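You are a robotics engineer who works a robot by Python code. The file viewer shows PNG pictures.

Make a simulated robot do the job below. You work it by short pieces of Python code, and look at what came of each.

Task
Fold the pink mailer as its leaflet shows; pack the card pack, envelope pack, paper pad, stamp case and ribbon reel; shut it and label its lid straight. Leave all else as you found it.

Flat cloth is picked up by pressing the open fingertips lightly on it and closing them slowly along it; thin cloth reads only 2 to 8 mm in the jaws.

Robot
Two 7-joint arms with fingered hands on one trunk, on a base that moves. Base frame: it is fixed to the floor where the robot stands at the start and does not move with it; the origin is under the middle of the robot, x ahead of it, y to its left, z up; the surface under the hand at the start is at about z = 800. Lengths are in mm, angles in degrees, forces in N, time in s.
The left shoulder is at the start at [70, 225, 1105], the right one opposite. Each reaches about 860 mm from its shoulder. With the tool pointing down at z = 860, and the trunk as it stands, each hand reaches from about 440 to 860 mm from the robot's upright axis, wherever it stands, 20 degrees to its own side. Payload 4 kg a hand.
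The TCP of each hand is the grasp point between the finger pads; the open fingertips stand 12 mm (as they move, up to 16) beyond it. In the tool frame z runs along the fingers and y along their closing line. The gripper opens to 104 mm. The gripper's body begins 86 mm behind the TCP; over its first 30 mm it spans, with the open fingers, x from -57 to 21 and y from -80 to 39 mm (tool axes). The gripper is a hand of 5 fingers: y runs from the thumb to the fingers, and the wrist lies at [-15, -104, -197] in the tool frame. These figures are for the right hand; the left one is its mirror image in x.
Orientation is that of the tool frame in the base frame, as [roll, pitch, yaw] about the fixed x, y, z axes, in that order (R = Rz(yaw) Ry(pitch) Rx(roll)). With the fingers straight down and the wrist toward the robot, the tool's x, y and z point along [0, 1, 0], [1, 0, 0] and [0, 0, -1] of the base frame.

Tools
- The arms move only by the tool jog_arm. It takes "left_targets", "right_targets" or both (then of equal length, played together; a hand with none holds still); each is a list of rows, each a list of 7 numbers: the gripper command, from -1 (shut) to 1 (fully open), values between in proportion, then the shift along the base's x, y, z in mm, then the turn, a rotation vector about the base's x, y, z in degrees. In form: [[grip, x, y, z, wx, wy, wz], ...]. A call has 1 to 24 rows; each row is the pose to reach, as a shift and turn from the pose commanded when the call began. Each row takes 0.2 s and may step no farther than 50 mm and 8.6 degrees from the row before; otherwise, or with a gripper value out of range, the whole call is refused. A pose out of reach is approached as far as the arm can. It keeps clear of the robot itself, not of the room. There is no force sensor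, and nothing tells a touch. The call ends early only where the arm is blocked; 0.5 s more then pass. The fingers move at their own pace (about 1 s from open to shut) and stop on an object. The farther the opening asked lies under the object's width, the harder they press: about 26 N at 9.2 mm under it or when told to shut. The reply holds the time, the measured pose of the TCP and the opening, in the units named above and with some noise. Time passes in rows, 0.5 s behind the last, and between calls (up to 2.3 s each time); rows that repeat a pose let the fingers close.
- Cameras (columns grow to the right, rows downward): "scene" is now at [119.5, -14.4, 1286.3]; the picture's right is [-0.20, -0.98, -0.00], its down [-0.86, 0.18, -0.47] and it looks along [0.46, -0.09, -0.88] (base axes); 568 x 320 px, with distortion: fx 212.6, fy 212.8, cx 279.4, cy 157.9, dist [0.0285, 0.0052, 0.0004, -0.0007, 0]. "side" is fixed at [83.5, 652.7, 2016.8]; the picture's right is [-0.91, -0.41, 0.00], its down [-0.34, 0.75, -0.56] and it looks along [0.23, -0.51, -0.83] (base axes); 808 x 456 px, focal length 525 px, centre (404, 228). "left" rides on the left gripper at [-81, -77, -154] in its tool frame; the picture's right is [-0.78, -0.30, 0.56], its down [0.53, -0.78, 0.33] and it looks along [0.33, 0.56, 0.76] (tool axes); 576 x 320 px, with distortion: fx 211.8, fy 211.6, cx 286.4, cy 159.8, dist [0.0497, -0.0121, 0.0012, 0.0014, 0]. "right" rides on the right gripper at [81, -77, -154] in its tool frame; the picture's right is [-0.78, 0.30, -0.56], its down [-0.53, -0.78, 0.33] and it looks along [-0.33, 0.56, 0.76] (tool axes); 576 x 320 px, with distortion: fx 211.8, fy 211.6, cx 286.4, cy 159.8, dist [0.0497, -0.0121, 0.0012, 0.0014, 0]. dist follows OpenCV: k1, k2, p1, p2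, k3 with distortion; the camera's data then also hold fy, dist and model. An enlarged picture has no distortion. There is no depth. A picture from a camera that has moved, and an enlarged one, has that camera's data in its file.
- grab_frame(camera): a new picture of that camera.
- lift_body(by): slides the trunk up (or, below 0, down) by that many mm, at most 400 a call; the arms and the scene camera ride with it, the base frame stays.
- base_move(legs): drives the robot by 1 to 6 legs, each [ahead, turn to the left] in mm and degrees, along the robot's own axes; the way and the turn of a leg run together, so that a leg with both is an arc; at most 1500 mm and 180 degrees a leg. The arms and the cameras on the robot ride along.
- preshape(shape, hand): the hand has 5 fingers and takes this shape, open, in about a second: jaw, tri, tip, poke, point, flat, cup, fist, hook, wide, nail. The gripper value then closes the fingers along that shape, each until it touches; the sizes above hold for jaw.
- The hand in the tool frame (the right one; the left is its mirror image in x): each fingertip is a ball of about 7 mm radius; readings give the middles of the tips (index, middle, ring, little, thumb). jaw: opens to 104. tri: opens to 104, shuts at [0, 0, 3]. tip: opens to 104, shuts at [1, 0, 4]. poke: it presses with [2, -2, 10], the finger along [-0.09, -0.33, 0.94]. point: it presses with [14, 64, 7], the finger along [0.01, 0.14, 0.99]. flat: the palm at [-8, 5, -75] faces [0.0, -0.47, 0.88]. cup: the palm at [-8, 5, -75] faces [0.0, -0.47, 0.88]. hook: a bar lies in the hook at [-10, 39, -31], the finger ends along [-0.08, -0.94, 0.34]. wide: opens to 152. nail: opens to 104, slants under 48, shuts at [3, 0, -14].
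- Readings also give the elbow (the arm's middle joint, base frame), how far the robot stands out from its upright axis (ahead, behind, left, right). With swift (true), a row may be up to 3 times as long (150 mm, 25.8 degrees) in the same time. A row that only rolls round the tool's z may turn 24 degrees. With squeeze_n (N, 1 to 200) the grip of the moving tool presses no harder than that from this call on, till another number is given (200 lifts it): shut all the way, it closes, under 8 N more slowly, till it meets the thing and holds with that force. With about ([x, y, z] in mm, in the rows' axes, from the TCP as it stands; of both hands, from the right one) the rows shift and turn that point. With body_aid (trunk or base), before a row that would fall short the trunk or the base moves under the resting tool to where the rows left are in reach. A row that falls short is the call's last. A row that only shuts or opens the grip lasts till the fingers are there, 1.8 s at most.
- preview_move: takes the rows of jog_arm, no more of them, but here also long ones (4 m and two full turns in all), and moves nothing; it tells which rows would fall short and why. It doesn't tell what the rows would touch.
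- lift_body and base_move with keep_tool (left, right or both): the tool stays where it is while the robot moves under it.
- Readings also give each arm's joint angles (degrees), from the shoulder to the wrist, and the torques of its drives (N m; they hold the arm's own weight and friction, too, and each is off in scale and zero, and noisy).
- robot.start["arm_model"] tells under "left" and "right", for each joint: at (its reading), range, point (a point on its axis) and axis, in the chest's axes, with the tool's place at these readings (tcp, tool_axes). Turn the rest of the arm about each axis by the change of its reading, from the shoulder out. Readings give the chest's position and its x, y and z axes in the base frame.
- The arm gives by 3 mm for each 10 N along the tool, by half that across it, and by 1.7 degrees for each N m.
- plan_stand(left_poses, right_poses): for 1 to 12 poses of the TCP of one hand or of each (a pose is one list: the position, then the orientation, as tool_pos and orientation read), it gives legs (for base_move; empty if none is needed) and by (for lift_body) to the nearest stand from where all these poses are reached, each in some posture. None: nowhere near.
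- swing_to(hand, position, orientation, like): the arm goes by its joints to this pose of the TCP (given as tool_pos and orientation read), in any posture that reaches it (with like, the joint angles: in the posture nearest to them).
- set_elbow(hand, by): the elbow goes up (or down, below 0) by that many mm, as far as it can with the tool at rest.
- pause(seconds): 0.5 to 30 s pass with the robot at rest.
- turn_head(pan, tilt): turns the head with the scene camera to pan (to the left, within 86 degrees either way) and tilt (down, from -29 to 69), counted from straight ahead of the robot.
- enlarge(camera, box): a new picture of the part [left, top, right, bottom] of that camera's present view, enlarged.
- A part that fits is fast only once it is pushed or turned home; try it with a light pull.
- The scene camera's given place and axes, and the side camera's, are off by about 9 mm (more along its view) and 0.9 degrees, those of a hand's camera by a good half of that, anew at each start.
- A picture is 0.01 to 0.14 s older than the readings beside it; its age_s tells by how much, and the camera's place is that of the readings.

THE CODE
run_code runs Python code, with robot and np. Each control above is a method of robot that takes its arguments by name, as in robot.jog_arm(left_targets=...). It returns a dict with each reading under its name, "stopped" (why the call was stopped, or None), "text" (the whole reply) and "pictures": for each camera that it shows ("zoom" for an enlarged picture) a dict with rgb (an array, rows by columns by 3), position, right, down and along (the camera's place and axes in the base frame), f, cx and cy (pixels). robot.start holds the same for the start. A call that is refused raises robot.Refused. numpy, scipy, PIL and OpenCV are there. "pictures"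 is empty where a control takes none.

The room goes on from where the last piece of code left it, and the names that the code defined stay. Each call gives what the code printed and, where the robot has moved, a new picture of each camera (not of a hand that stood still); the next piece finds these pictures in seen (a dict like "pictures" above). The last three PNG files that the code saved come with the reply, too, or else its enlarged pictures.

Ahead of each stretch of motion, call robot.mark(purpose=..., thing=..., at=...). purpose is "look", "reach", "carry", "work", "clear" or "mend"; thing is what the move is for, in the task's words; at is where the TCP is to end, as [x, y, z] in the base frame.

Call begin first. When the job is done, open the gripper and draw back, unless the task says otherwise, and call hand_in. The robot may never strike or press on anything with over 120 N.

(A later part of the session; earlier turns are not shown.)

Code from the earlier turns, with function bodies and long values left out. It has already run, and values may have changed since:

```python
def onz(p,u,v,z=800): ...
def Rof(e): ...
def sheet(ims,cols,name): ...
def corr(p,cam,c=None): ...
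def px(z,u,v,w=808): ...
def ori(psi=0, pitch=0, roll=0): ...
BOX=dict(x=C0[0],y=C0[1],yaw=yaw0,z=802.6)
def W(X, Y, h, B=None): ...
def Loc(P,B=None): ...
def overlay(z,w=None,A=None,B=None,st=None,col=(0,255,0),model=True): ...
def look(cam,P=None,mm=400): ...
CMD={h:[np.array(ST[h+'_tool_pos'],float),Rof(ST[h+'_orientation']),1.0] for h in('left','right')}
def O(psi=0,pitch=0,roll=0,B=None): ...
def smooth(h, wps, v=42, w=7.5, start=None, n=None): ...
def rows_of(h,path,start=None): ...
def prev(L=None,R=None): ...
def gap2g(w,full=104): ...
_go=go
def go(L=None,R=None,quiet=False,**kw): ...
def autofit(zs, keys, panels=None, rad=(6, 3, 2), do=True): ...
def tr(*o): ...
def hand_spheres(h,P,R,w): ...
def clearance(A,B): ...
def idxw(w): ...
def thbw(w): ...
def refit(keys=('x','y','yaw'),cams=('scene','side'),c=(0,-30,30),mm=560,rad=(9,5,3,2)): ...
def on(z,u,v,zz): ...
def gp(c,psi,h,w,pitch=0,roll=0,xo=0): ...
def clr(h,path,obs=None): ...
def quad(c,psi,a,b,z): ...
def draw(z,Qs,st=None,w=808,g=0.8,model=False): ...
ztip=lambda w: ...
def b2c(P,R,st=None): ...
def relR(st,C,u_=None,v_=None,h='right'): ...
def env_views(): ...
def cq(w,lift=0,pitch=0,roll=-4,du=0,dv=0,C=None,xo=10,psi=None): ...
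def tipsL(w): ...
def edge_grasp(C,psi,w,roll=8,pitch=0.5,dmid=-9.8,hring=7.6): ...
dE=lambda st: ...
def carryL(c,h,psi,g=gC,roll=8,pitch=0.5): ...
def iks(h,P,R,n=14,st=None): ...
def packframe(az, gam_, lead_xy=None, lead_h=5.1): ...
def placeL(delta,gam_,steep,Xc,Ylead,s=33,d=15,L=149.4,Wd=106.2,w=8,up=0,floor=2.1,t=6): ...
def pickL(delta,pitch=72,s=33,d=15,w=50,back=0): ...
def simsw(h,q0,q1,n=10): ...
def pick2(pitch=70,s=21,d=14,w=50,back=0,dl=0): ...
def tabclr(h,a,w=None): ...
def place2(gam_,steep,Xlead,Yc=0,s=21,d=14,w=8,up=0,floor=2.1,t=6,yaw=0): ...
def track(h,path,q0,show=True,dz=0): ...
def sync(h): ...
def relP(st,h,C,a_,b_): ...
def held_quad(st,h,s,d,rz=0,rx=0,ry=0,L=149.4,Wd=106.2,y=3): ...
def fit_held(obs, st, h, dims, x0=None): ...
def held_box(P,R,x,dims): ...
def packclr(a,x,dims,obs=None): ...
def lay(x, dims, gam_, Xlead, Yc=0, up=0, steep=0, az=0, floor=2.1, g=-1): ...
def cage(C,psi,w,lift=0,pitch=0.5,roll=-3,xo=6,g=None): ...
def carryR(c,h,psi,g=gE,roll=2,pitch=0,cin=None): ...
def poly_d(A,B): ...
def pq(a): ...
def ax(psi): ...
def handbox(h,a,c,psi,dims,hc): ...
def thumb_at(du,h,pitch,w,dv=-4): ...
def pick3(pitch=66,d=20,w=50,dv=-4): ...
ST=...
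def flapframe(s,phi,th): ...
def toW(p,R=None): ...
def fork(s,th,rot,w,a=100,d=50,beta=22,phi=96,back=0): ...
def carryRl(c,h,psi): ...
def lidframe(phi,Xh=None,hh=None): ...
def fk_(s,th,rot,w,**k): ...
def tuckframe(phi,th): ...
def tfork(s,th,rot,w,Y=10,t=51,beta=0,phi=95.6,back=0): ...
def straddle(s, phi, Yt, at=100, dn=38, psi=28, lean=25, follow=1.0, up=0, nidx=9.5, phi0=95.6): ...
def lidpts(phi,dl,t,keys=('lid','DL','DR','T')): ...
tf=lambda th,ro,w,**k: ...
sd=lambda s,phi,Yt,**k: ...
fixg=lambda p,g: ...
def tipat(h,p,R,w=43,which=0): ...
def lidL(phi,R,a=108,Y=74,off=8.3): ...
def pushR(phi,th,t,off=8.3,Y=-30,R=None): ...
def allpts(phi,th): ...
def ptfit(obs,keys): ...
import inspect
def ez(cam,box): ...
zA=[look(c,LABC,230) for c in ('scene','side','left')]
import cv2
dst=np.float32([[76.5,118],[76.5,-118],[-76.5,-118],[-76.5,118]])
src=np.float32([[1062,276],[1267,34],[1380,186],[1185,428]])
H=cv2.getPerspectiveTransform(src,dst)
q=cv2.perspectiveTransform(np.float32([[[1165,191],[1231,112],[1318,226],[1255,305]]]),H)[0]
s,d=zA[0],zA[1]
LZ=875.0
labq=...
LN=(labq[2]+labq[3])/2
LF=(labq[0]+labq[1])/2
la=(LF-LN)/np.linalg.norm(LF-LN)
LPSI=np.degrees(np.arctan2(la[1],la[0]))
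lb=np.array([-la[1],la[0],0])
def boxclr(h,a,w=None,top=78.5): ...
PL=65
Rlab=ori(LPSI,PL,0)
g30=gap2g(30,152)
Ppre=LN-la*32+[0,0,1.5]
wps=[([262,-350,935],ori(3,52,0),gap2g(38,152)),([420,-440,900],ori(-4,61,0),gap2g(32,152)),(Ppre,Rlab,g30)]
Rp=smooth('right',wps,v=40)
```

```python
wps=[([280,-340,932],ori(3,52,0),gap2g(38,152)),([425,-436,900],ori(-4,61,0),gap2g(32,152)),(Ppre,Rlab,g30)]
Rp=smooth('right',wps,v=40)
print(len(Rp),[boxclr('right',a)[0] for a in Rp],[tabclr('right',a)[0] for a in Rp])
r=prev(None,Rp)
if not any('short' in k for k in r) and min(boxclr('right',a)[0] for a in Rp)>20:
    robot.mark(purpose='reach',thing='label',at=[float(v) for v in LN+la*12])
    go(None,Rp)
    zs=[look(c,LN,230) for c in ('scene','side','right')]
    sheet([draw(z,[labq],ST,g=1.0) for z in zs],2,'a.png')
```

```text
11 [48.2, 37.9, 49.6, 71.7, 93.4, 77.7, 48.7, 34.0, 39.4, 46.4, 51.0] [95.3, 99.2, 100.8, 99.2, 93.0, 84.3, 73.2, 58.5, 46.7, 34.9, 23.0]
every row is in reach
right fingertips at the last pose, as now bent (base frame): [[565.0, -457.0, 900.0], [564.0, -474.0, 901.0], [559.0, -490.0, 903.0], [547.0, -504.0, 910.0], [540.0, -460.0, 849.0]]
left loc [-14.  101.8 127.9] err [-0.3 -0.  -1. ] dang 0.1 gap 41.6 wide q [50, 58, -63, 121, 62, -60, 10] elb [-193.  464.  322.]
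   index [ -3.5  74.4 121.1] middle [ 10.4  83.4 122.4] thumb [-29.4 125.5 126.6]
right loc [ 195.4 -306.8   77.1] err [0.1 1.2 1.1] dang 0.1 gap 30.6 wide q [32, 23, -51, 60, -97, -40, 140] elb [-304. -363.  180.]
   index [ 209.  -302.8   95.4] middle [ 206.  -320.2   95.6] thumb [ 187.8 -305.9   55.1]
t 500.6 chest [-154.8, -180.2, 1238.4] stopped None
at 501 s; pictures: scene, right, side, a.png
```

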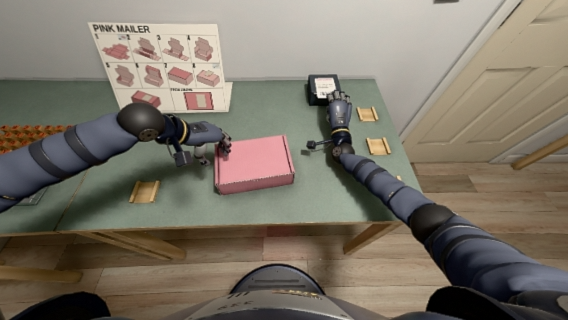

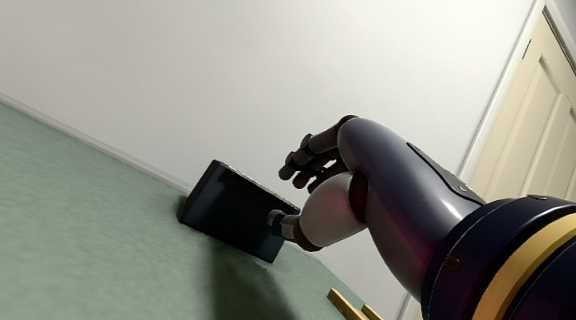

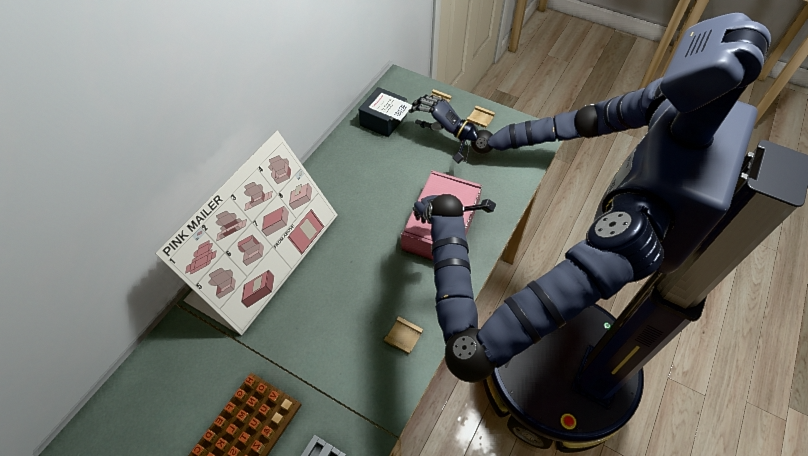

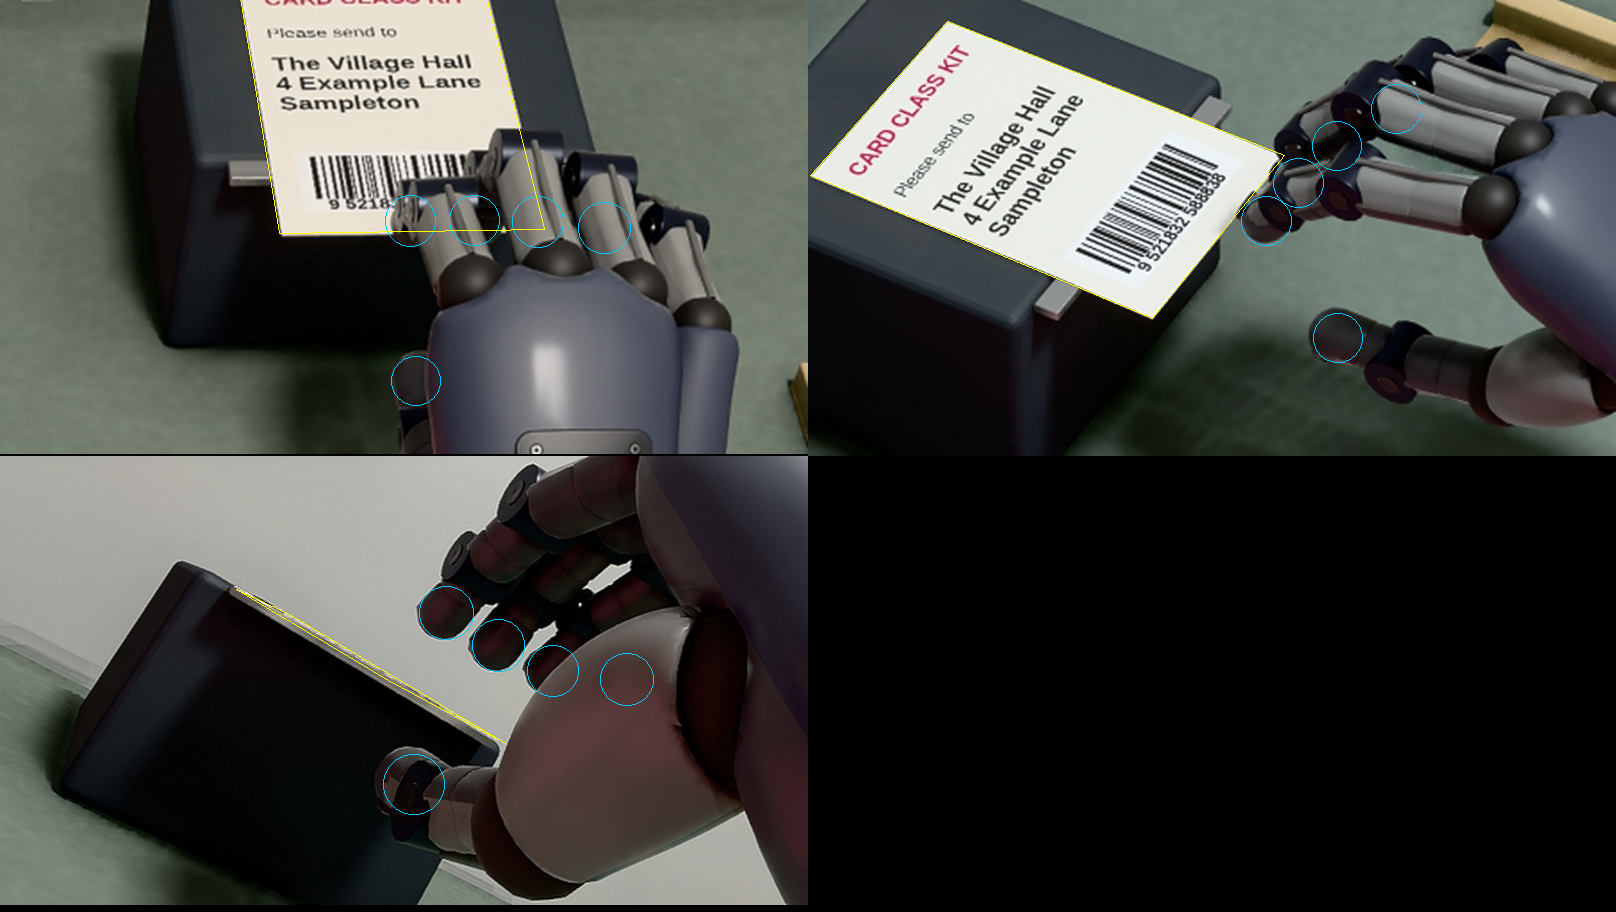

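```python
Pg=LN+la*12+[0,0,1.2]-lb*0.5
g14=gap2g(16,152)
Rp=[(Ppre+(Pg-Ppre)*0.55,Rlab,gap2g(26,152)),(Ppre+(Pg-Ppre)*0.9,Rlab,gap2g(22,152)),(Pg,Rlab,gap2g(20,152)),(Pg,Rlab,-1)]
robot.mark(purpose='reach',thing='label',at=[float(v) for v in Pg])
go(None,Rp,squeeze_n=11)
zs=[look(c,LN+la*30,230) for c in ('scene','side','right')]
sheet([draw(z,[labq],ST,g=1.0) for z in zs],2,'a.png')
print(ST['right_fingertips'])
```

```text
left loc [-13.7 101.9 127.6] err [-0.   0.1 -1.3] dang 0.1 gap 41.6 wide q [50, 58, -63, 121, 62, -60, 10] elb [-193.  464.  322.]
   index [ -3.1  74.6 120.8] middle [ 10.7  83.6 122.1] thumb [-29.1 125.7 126.3]
right loc [ 238.  -315.7   76.9] err [-0.7 -0.4  1.2] dang 0.2 gap 0.1 wide q [41, 17, -56, 43, -102, -41, 151] elb [-261. -338.  201.]
   index [ 245.4 -310.4   80.6] middle [ 243.3 -328.1   81.8] thumb [ 236.9 -315.1   68.4]
t 502.8 chest [-154.4, -179.9, 1238.4] stopped None
[[6.4, 6.1, 4.4], [-11.4, 7.4, 4.4], [-28.0, 3.4, 0.8], [-43.3, 3.4, -12.0], [0.5, -8.2, 2.5]]
at 503 s; pictures: scene, right, side, a.png
```

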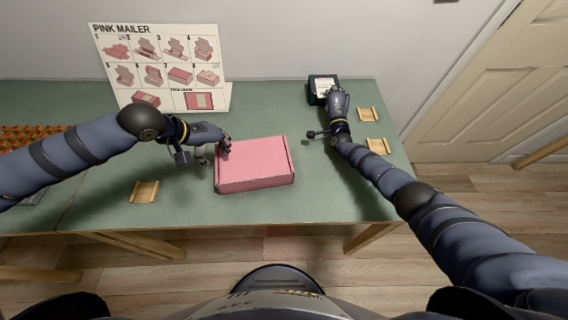

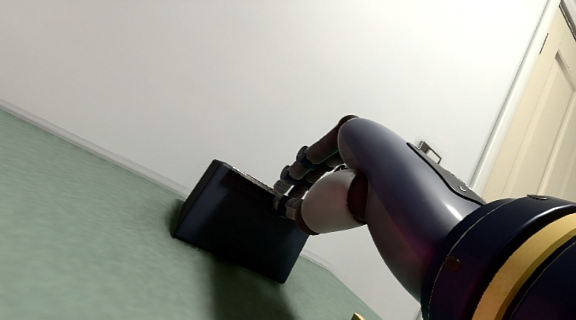

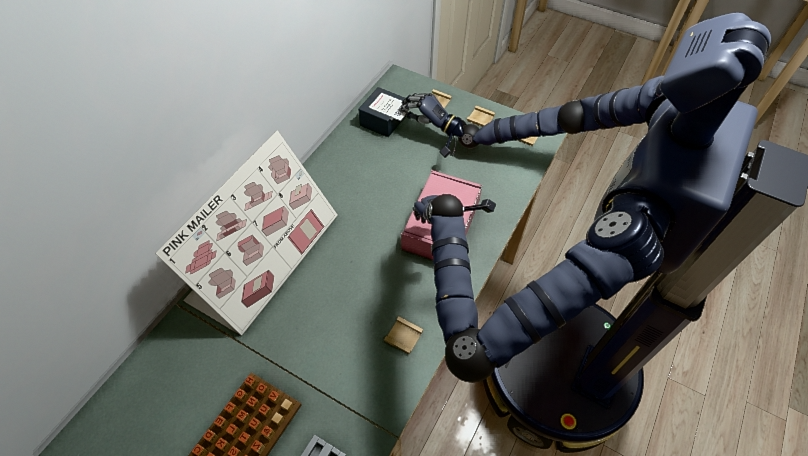

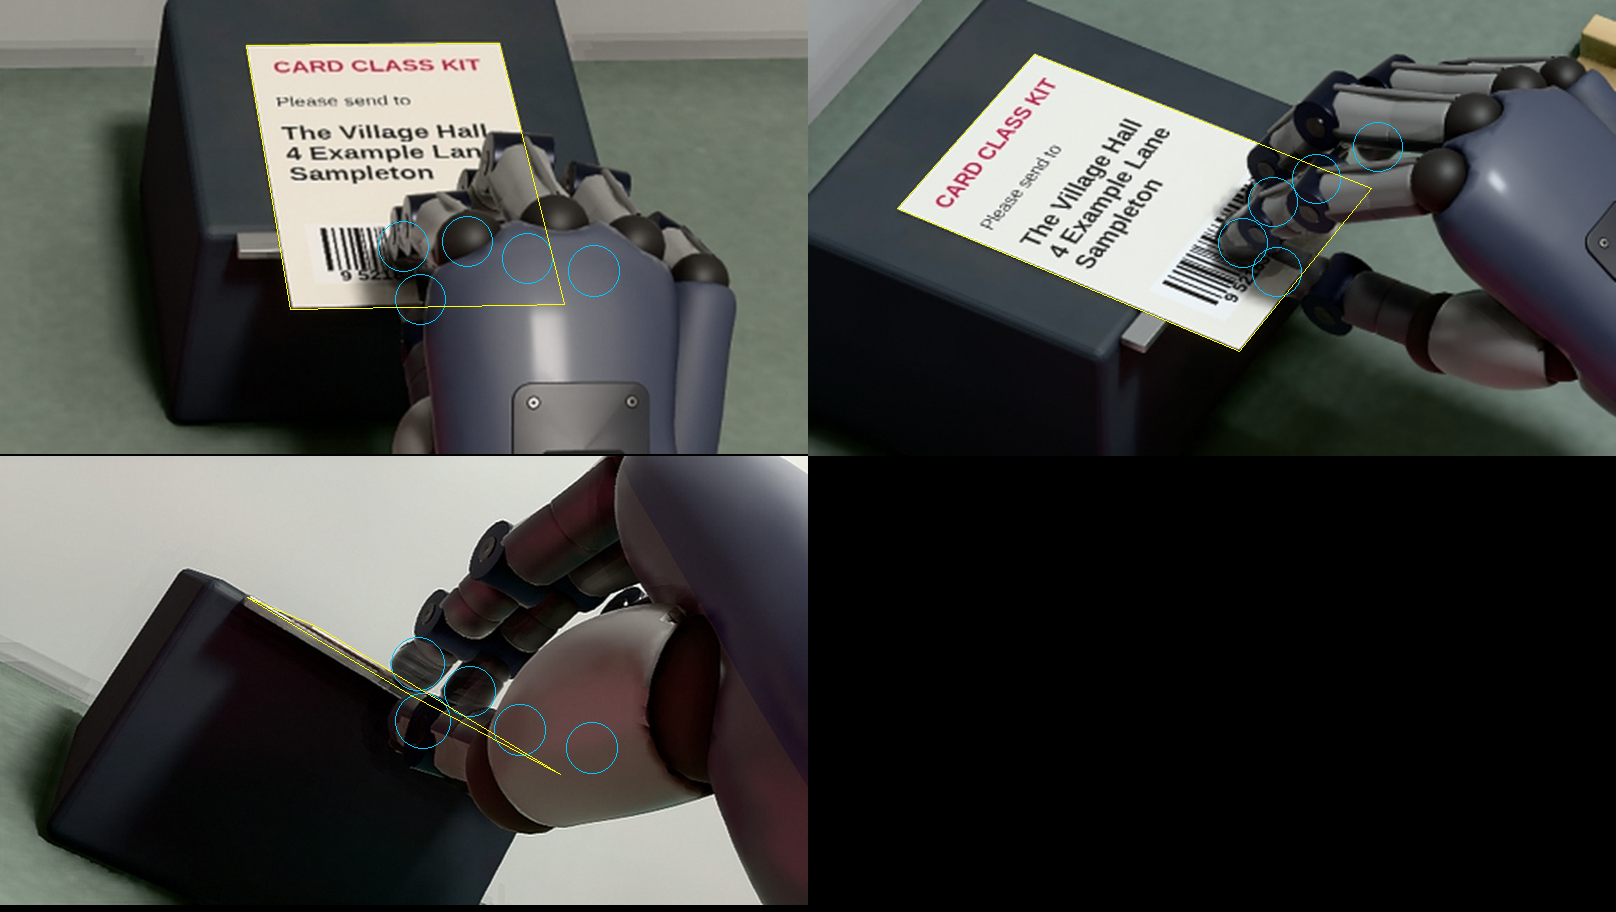

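```python
Rp=[(Pg+[0,0,dz]-la*dx,Rlab,-1) for dz,dx in ((3,0),(8,0),(16,1),(26,3),(38,6))]
robot.mark(purpose='carry',thing='label',at=[float(v) for v in W(-45,-20,100)])
go(None,Rp)
zs=[look(c,LN+la*40+[0,0,20],260) for c in ('scene','side','right','left')]
sheet([draw(z,[labq],ST,g=1.0) for z in zs],2,'a.png')
print(ST['right_fingertips'])
```

```text
left loc [-13.5 101.7 127.7] err [ 0.2 -0.1 -1.2] dang 0.1 gap 41.6 wide q [50, 58, -63, 121, 62, -60, 9] elb [-193.  464.  322.]
   index [ -3.   74.4 120.9] middle [ 10.9  83.4 122.2] thumb [-28.9 125.5 126.4]
right loc [ 231.7 -315.4  113.4] err [-1.  -1.  -0.3] dang 0.2 gap 0.1 wide q [37, 21, -50, 57, -95, -36, 138] elb [-279. -363.  194.]
   index [ 238.2 -310.9  116.5] middle [ 234.9 -328.3  115.8] thumb [ 231.2 -314.9  107.3]
t 504.3 chest [-154.2, -180.1, 1238.4] stopped None
[[5.4, 5.2, 3.9], [-12.3, 4.4, 3.6], [-27.0, 1.1, -1.6], [-43.2, 2.8, -12.1], [0.4, -5.8, 2.1]]
at 504 s; pictures: scene, right, side, a.png
```

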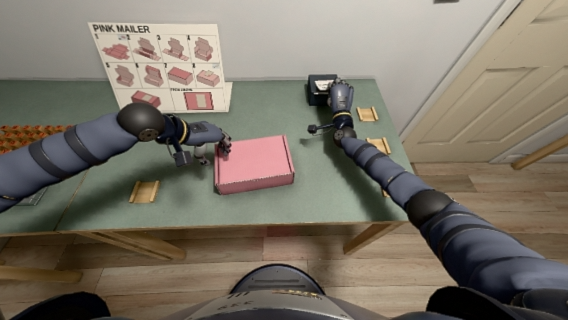

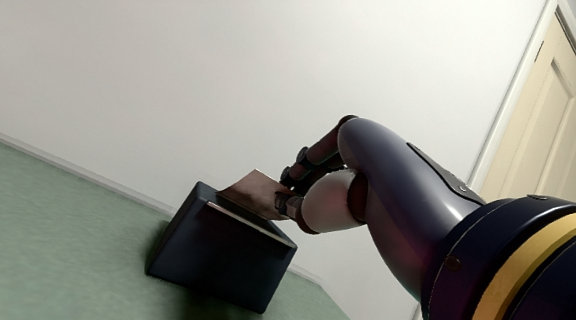

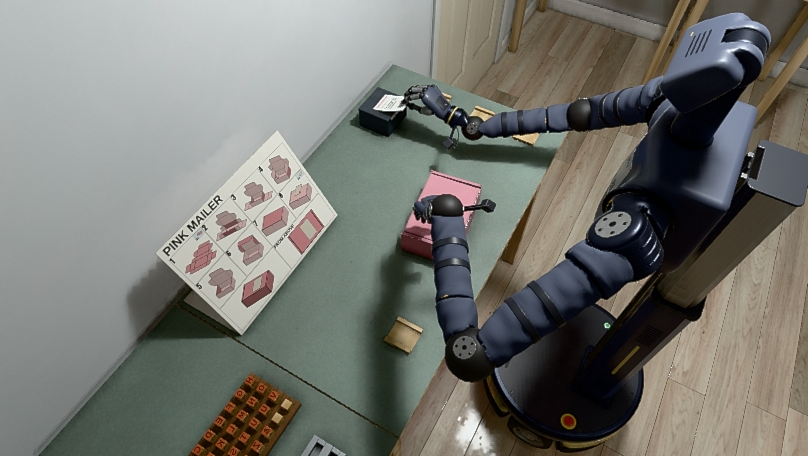

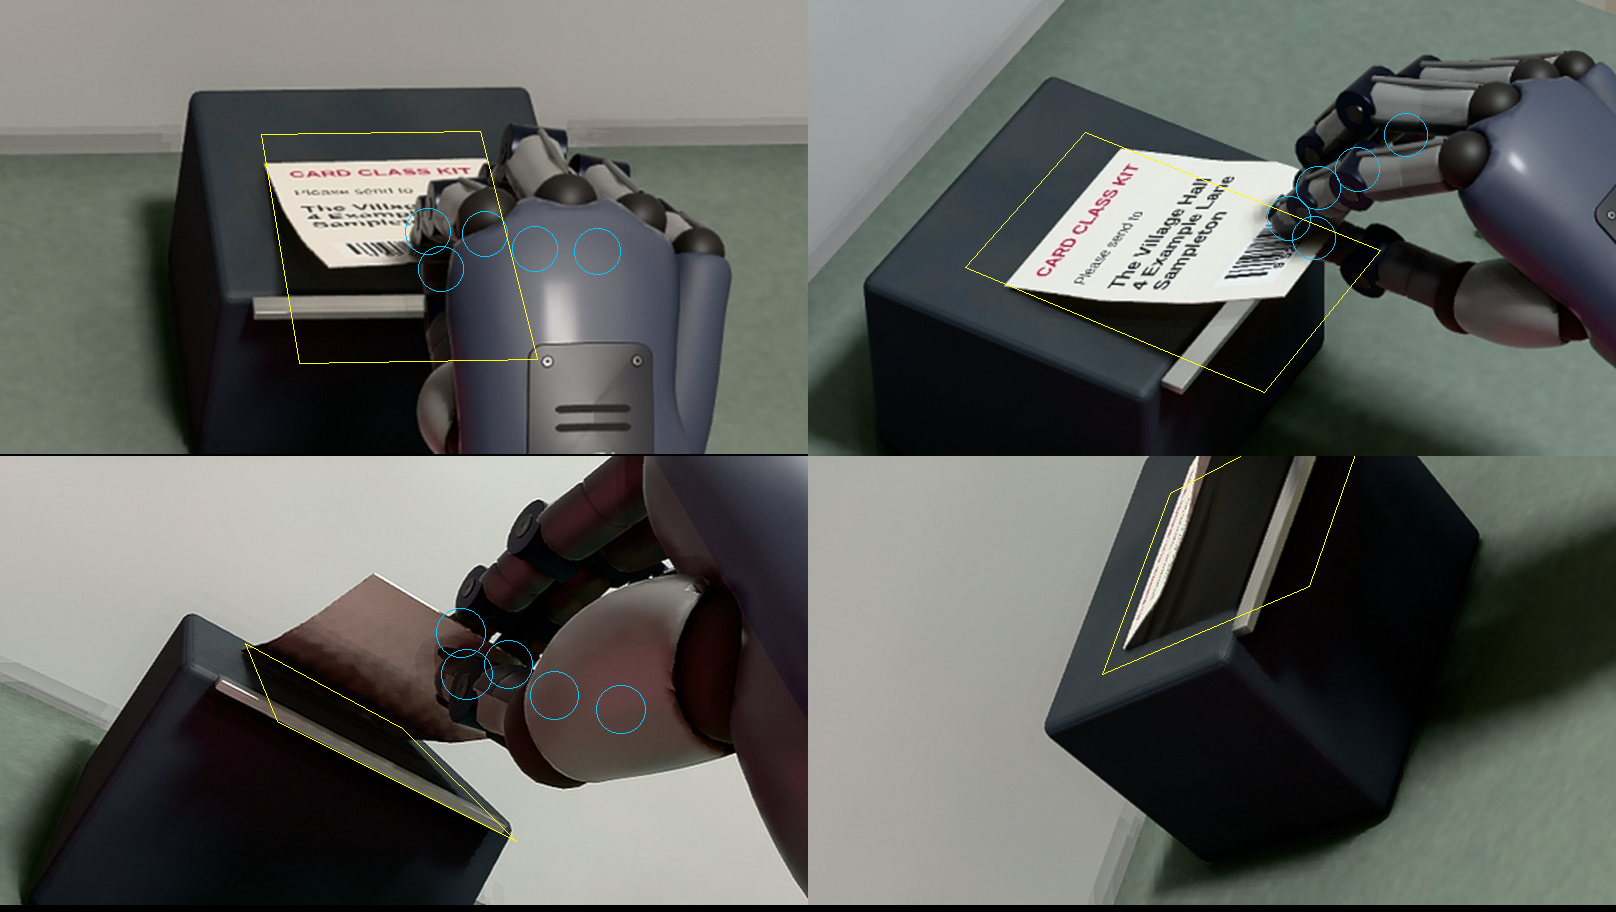

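```python
P0=CMD['right'][0]
wps=[(P0+[-14,4,34],ori(LPSI,68,0),-1),(P0+[-70,36,66],ori(-4,72,0),-1),(P0+[-150,110,72],ori(-1,74,0),-1)]
Rp=smooth('right',wps,v=28)
print(len(Rp),[boxclr('right',a)[0] for a in Rp],[tabclr('right',a)[0] for a in Rp])
o=track('right',Rp,ST['right_joint angles'])
r=prev(None,Rp)
if not any('short' in k for k in r):
    robot.mark(purpose='carry',thing='label',at=[float(v) for v in W(-45,-20,100)])
    go(None,Rp)
    C=CMD['right'][0]+[35,0,-25]
    zs=[look(c,C,260) for c in ('scene','side','right','left')]
    sheet([draw(z,[],ST,g=1.0) for z in zs],2,'a.png')
    print(ST['right_fingertips'])
```

```text
8 [67.6, 69.8, 67.6, 60.9, 54.5, 49.2, 46.6, 45.7] [79.1, 90.0, 98.1, 99.7, 100.3, 100.2, 99.5, 98.0]
[ 578 -463  941] [ 36  24 -49  64 -92 -37 133] 0.0 39
[ 563 -456  959] [ 34  26 -48  71 -89 -38 129] 0.0 43
[ 541 -444  973] [ 31  28 -47  78 -87 -39 124] 0.0 48
[ 518 -429  980] [ 28  29 -48  84 -87 -41 122] 0.0 50
[ 497 -413  983] [ 25  29 -48  88 -86 -43 119] 0.0 52
[ 477 -396  985] [ 23  30 -48  93 -86 -44 116] 0.0 51
[ 457 -376  986] [ 21  29 -49  96 -87 -46 114] 0.0 48
[ 438 -355  986] [ 19  29 -51  99 -87 -48 112] 0.0 45
every row is in reach
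right fingertips at the last pose, as now bent (base frame): [[442.0, -351.0, 990.0], [442.0, -368.0, 990.0], [436.0, -383.0, 988.0], [425.0, -398.0, 992.0], [437.0, -356.0, 980.0]]
left loc [-13.5 101.9 127.6] err [ 0.2  0.1 -1.3] dang 0.1 gap 41.6 wide q [50, 58, -63, 121, 62, -60, 9] elb [-193.  464.  322.]
   index [ -2.9  74.6 120.8] middle [ 10.9  83.6 122.1] thumb [-28.9 125.7 126.3]
right loc [  89.3 -196.5  184.2] err [ 0.3 -0.3 -1.5] dang 0.3 gap 0.1 wide q [16, 27, -47, 99, -90, -44, 112] elb [-384. -372.  152.]
   index [  94.4 -191.2  188.2] middle [  93.1 -209.1  187.5] thumb [  89.8 -196.2  178. ]
t 506.3 chest [-154.2, -179.8, 1238.4] stopped None
[[5.7, 5.1, 3.4], [-12.3, 4.4, 3.6], [-27.0, 1.1, -1.6], [-43.2, 2.8, -12.1], [0.4, -5.8, 2.1]]
at 506 s; pictures: scene, right, side, a.png
```

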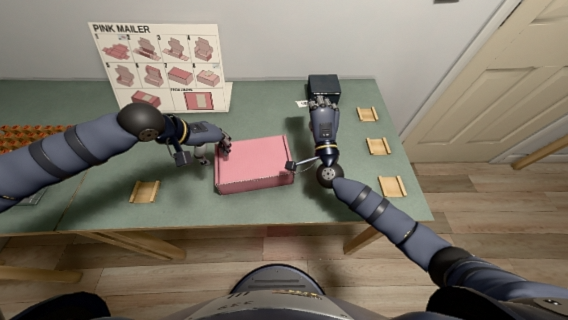

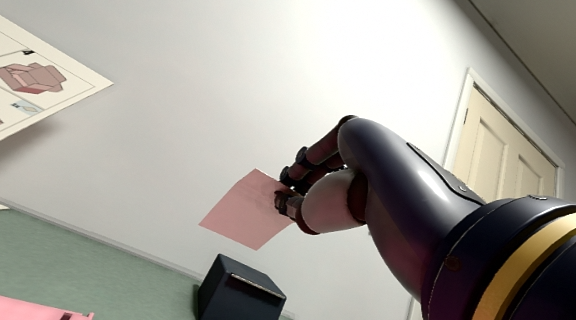

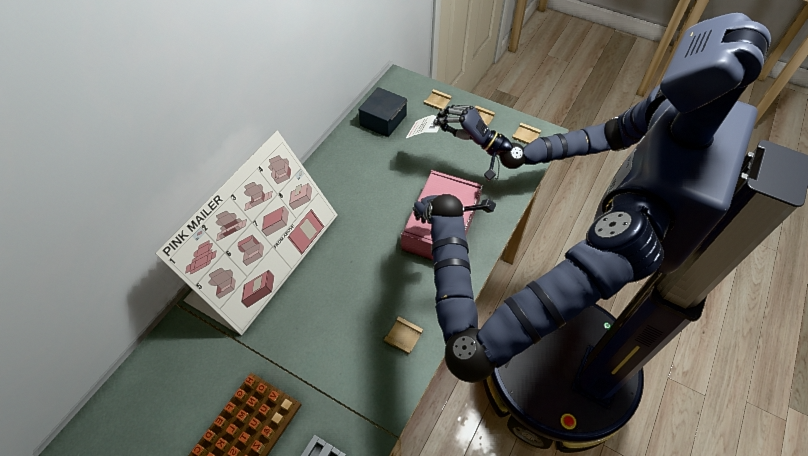

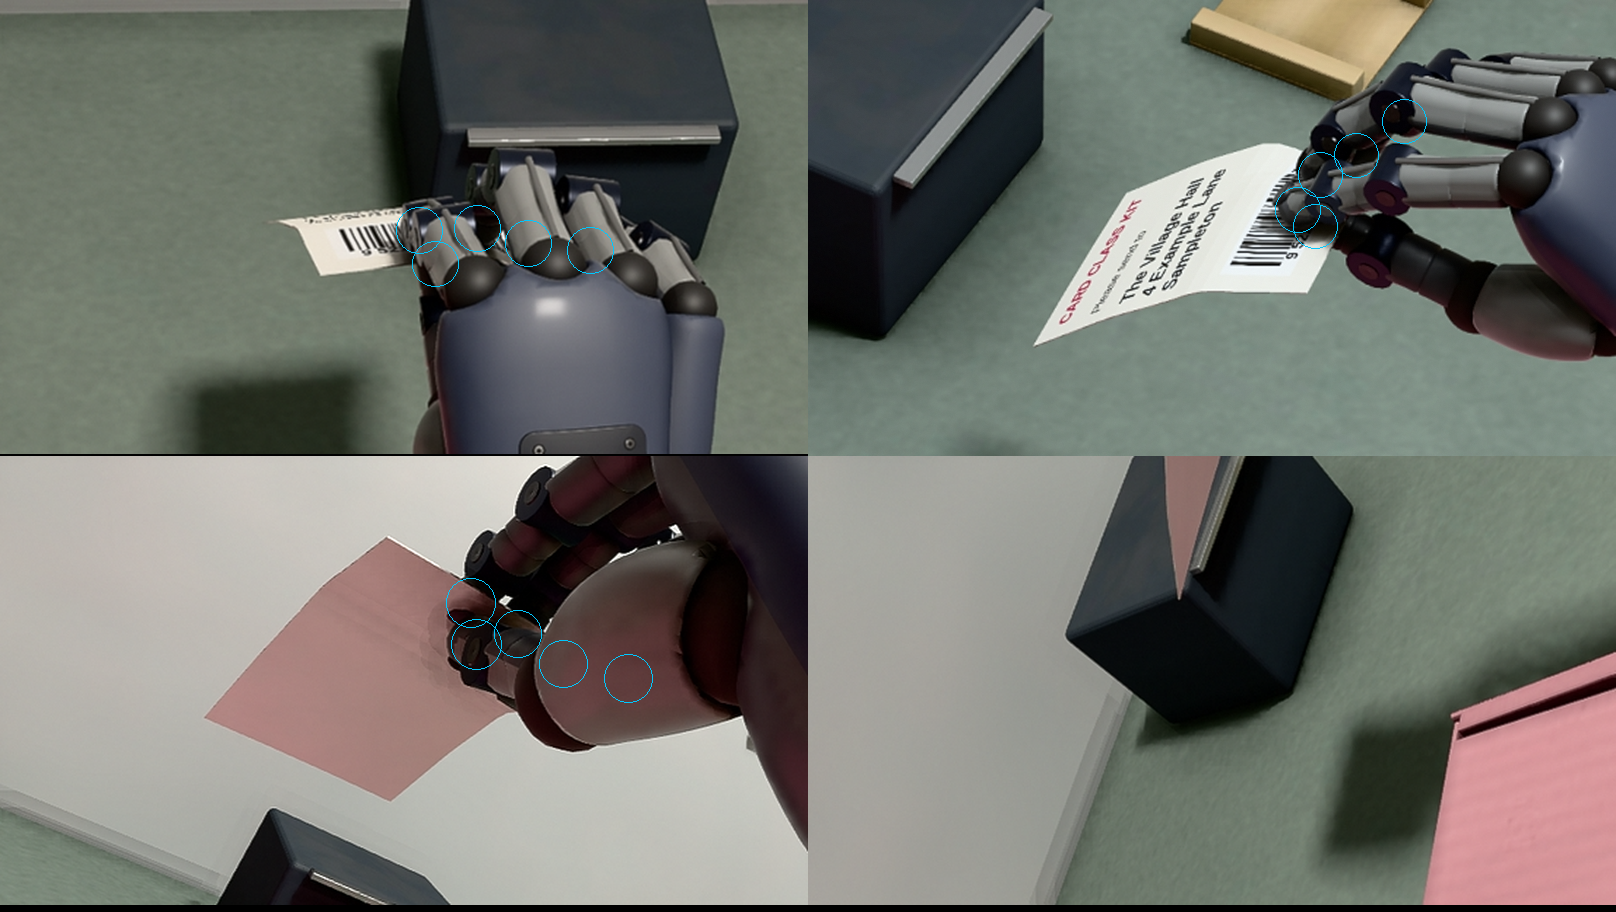

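```python
s,d,rc,lc=zs
pts={'FL':tr((d,226,346),(rc,205,261),(s,266,221)),'FR':tr((d,319,193),(rc,391,344)),'NL':tr((d,500,292),(rc,388,81),(s,320,275)),'BL':tr((d,389,292),(rc,322,135))}
P=np.array(ST['right_tool_pos']); R=Rof(ST['right_orientation'])
for k,(q,e) in pts.items(): print(k,q.round(1),np.round(e,1),'rel',(q-P).round(1),'tool',((q-P)@R).round(1))
print(np.linalg.norm(pts['FL'][0]-pts['FR'][0]),np.linalg.norm(pts['FL'][0]-pts['NL'][0]))
z1=look('right',P+[20,10,-10],130); z2=look('side',P+[30,0,-20],150)
sheet([draw(z,[],None,g=0.7,w=1000) for z in (z1,z2)],2,'a.png')
```

```text
FL [ 520.  -317.2  924.6] [1.1 2.5 1.6] rel [ 81.8  38.1 -60.1] tool [ 39.9 -35.7  94.3]
FR [ 520.1 -392.7  925.5] [1.5 1.5] rel [ 81.9 -37.4 -59.2] tool [-35.6 -34.6  95.6]
NL [ 426.5 -315.8  989.1] [1.3 1.7 0.5] rel [-11.7  39.5   4.4] tool [ 39.2   0.9 -13.2]
BL [ 463.  -316.   973.5] [1.2 1.2] rel [ 24.8  39.3 -11.2] tool [39.8 -4.2 26.1]
75.47405622239644 113.53572893225648
at 506 s; pictures: a.png
```

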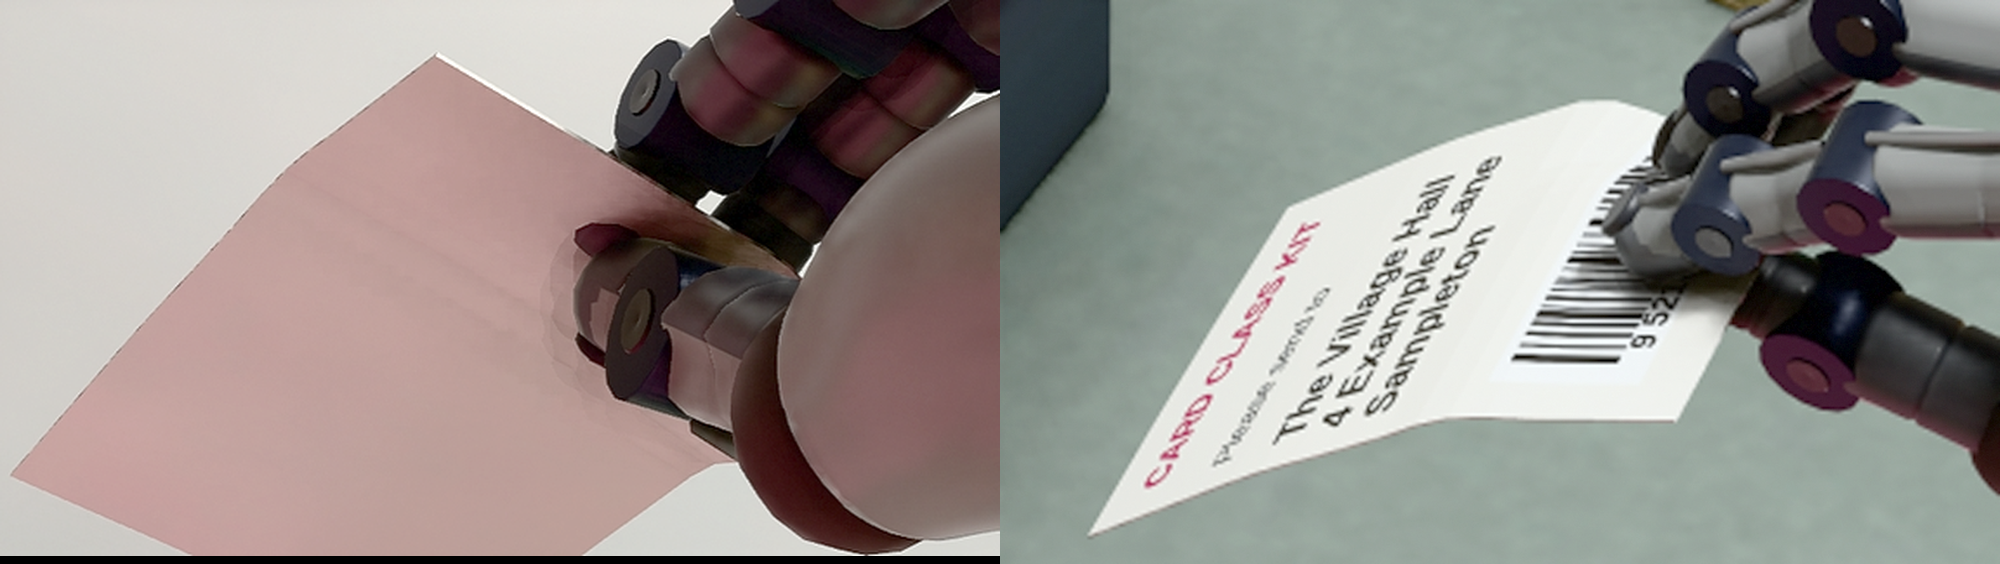

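```python
zs=refit(keys=('x','y','yaw'),c=(0,0,50),mm=380,rad=(5,3,2))
print(BOX)
tq=lambda h=76.6: np.array([W(57.2,18,h),W(57.2,-58,h),W(-57.2,-58,h-2.5),W(-57.2,18,h-2.5)])
rim=np.array([W(76.5,117.5,78),W(76.5,-117.5,78),W(-76.5,-117.5,78),W(-76.5,117.5,78)])
zl=look('left',W(0,0,70),330)
sheet([draw(z,[tq(),rim],None,g=1.0) for z in zs+[zl]],2,'a.png')
P=np.array(ST['right_tool_pos']); R=Rof(ST['right_orientation'])
FLt=(pts['FL'][0]-P)@R; FRt=(pts['FR'][0]-P)@R; NLt=(pts['NL'][0]-P)@R
Rh=O(-1.0,74,0)
e=Rh@(FLt-FRt); print('edge dir',np.degrees(np.arctan2(-e[0],e[1]))-BOX['yaw'],'tilt',e[2]); e=Rh@(FLt-NLt); print('side dir',np.degrees(np.arctan2(e[1],e[0]))-BOX['yaw'])
Ph=W(57.2,-20,76.7+12)-Rh@(FLt+FRt)/2; print(Loc(Ph))
wps=[(W(35,-110,178),O(-2.5,74,0),-1),(W(-18,-32,162),Rh,-1),(Ph,Rh,-1)]
Rp=smooth('right',wps,v=28)
SL=hand_spheres('left',CMD['left'][0],CMD['left'][1],42)
print(len(Rp),[boxclr('right',a)[0] for a in Rp],clr('right',Rp,SL),[round(float(Loc(a[0]+a[1]@FLt)[2])) for a in Rp])
o=track('right',Rp,ST['right_joint angles'])
r=prev(None,Rp)
```

```text
n [185, 191] med 0.35
{'x': 337.6, 'y': -163.1, 'yaw': 3.1}
{'x': np.float64(337.6198044998577), 'y': np.float64(-163.06148832841407), 'yaw': np.float64(3.0936175765291827), 'z': 802.6, 'rx': 0, 'ry': 0}
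edge dir 0.2424564226815913 tilt -0.7256005745261261
side dir -0.6063414127936984
[-24.42 -20.72 148.64]
8 [47.4, 51.5, 56.3, 60.4, 67.6, 63.7, 57.6, 42.5] [137.5, 130.5, 127.9, 129.5, 122.5, 99.7, 78.6, 64.1] [124, 122, 120, 117, 114, 110, 104, 88]
[ 422 -333  985] [ 15  25 -49 101 -90 -46 109] 0.0 43
[ 407 -310  983] [ 14  24 -51 102 -91 -48 107] 0.0 42
[ 391 -288  981] [ 13  22 -53 104 -92 -50 105] 0.0 40
[ 375 -267  978] [ 12  21 -56 104 -93 -52 103] 0.0 40
[ 358 -244  975] [ 11  19 -58 105 -95 -54 101] 0.0 39
[ 341 -222  971] [ 10  17 -61 104 -96 -56 100] 0.0 40
[ 325 -202  965] [  9  15 -64 103 -98 -58 100] 0.0 38
[ 314 -185  949] [   9   14  -67  100 -100  -61  101] 0.0 37
every row is in reach
right fingertips at the last pose, as now bent (base frame): [[319.0, -179.0, 953.0], [319.0, -197.0, 953.0], [314.0, -213.0, 951.0], [304.0, -229.0, 955.0], [314.0, -186.0, 943.0]]
at 506 s; pictures: scene, side, a.png
```

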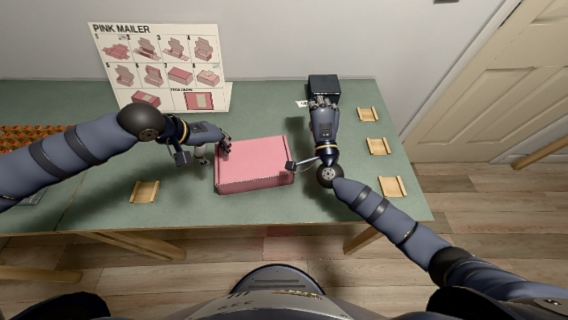

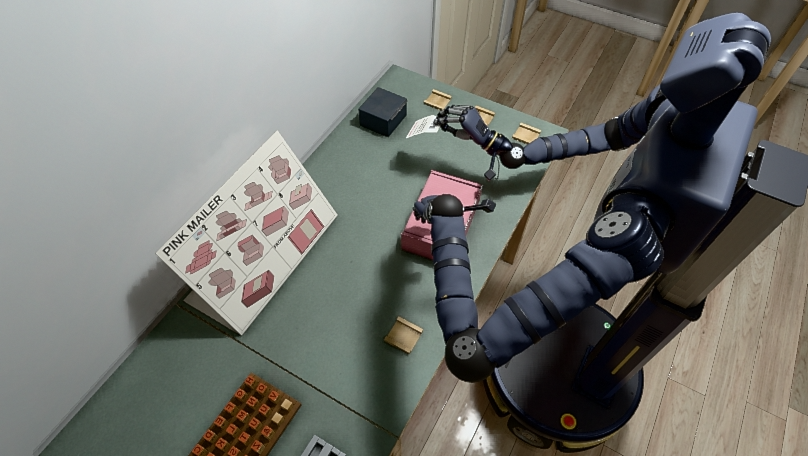

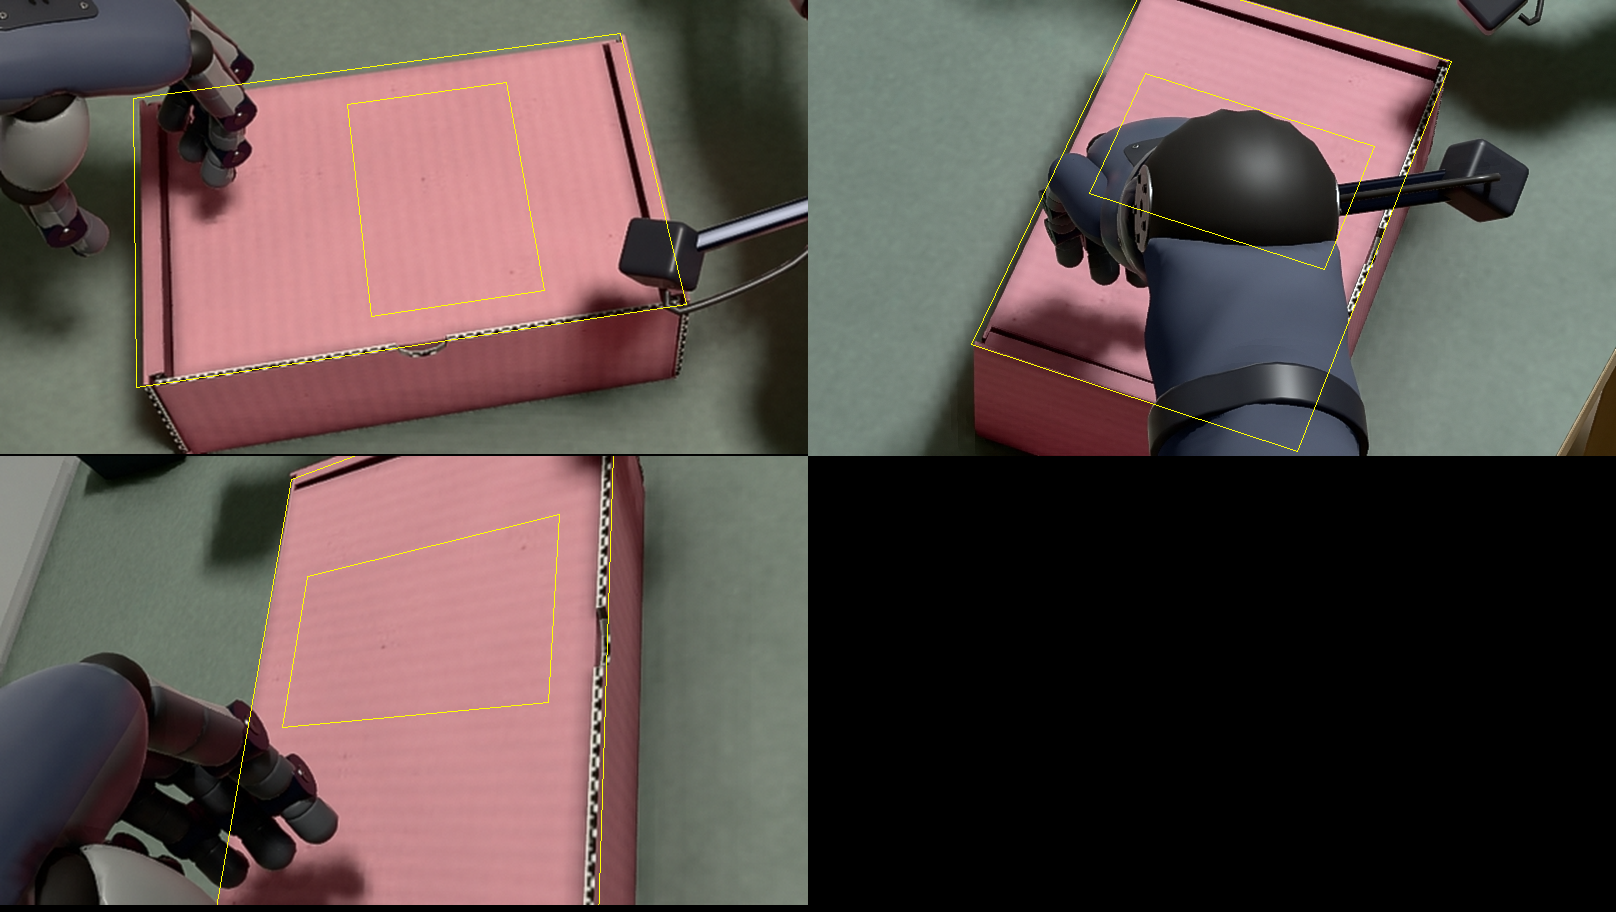

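```python
Rh=O(-0.8,74,0); Ph=W(57.2,-20.5,76.7+12)-Rh@(FLt+FRt)/2
wps=[(W(35,-110,178),O(-2.5,74,0),-1),(W(-16,-34,164),Rh,-1),(Ph+[0,0,4],Rh,-1),(Ph,Rh,-1)]
Rp=smooth('right',wps,v=27)
robot.mark(purpose='carry',thing='label',at=[float(v) for v in W(-38,-20.5,103)])
go(None,Rp)
zs=[look(c,W(15,-20,100),260) for c in ('scene','side','right','left')]
P=np.array(ST['right_tool_pos']); R=Rof(ST['right_orientation'])
sheet([draw(z,[tq(),np.array([P+R@FLt,P+R@FRt])],None,g=1.0) for z in zs],2,'a.png')
print(ST['right_fingertips'])
```

```text
left loc [-13.2 100.8 127.6] err [ 0.2  0.  -1.3] dang 0.1 gap 41.6 wide q [50, 58, -63, 121, 62, -60, 10] elb [-193.  463.  322.]
   index [ -2.6  73.5 120.8] middle [ 11.2  82.5 122.1] thumb [-28.6 124.6 126.3]
right loc [-23.8 -22.1 148.3] err [ 0.6 -0.6 -0.3] dang 0.2 gap 0.1 wide q [5, 12, -63, 100, -104, -57, 102] elb [-429. -286.  113.]
   index [-19.1 -16.5 152.2] middle [-19.5 -33.7 151.9] thumb [-23.4 -21.7 142.1]
t 508.4 chest [-154.1, -179.9, 1237.9] stopped None
[[5.7, 5.1, 3.4], [-11.6, 4.7, 3.4], [-27.0, 1.1, -1.6], [-43.2, 2.8, -12.1], [0.4, -5.8, 2.1]]
at 508 s; pictures: scene, right, side, a.png
```

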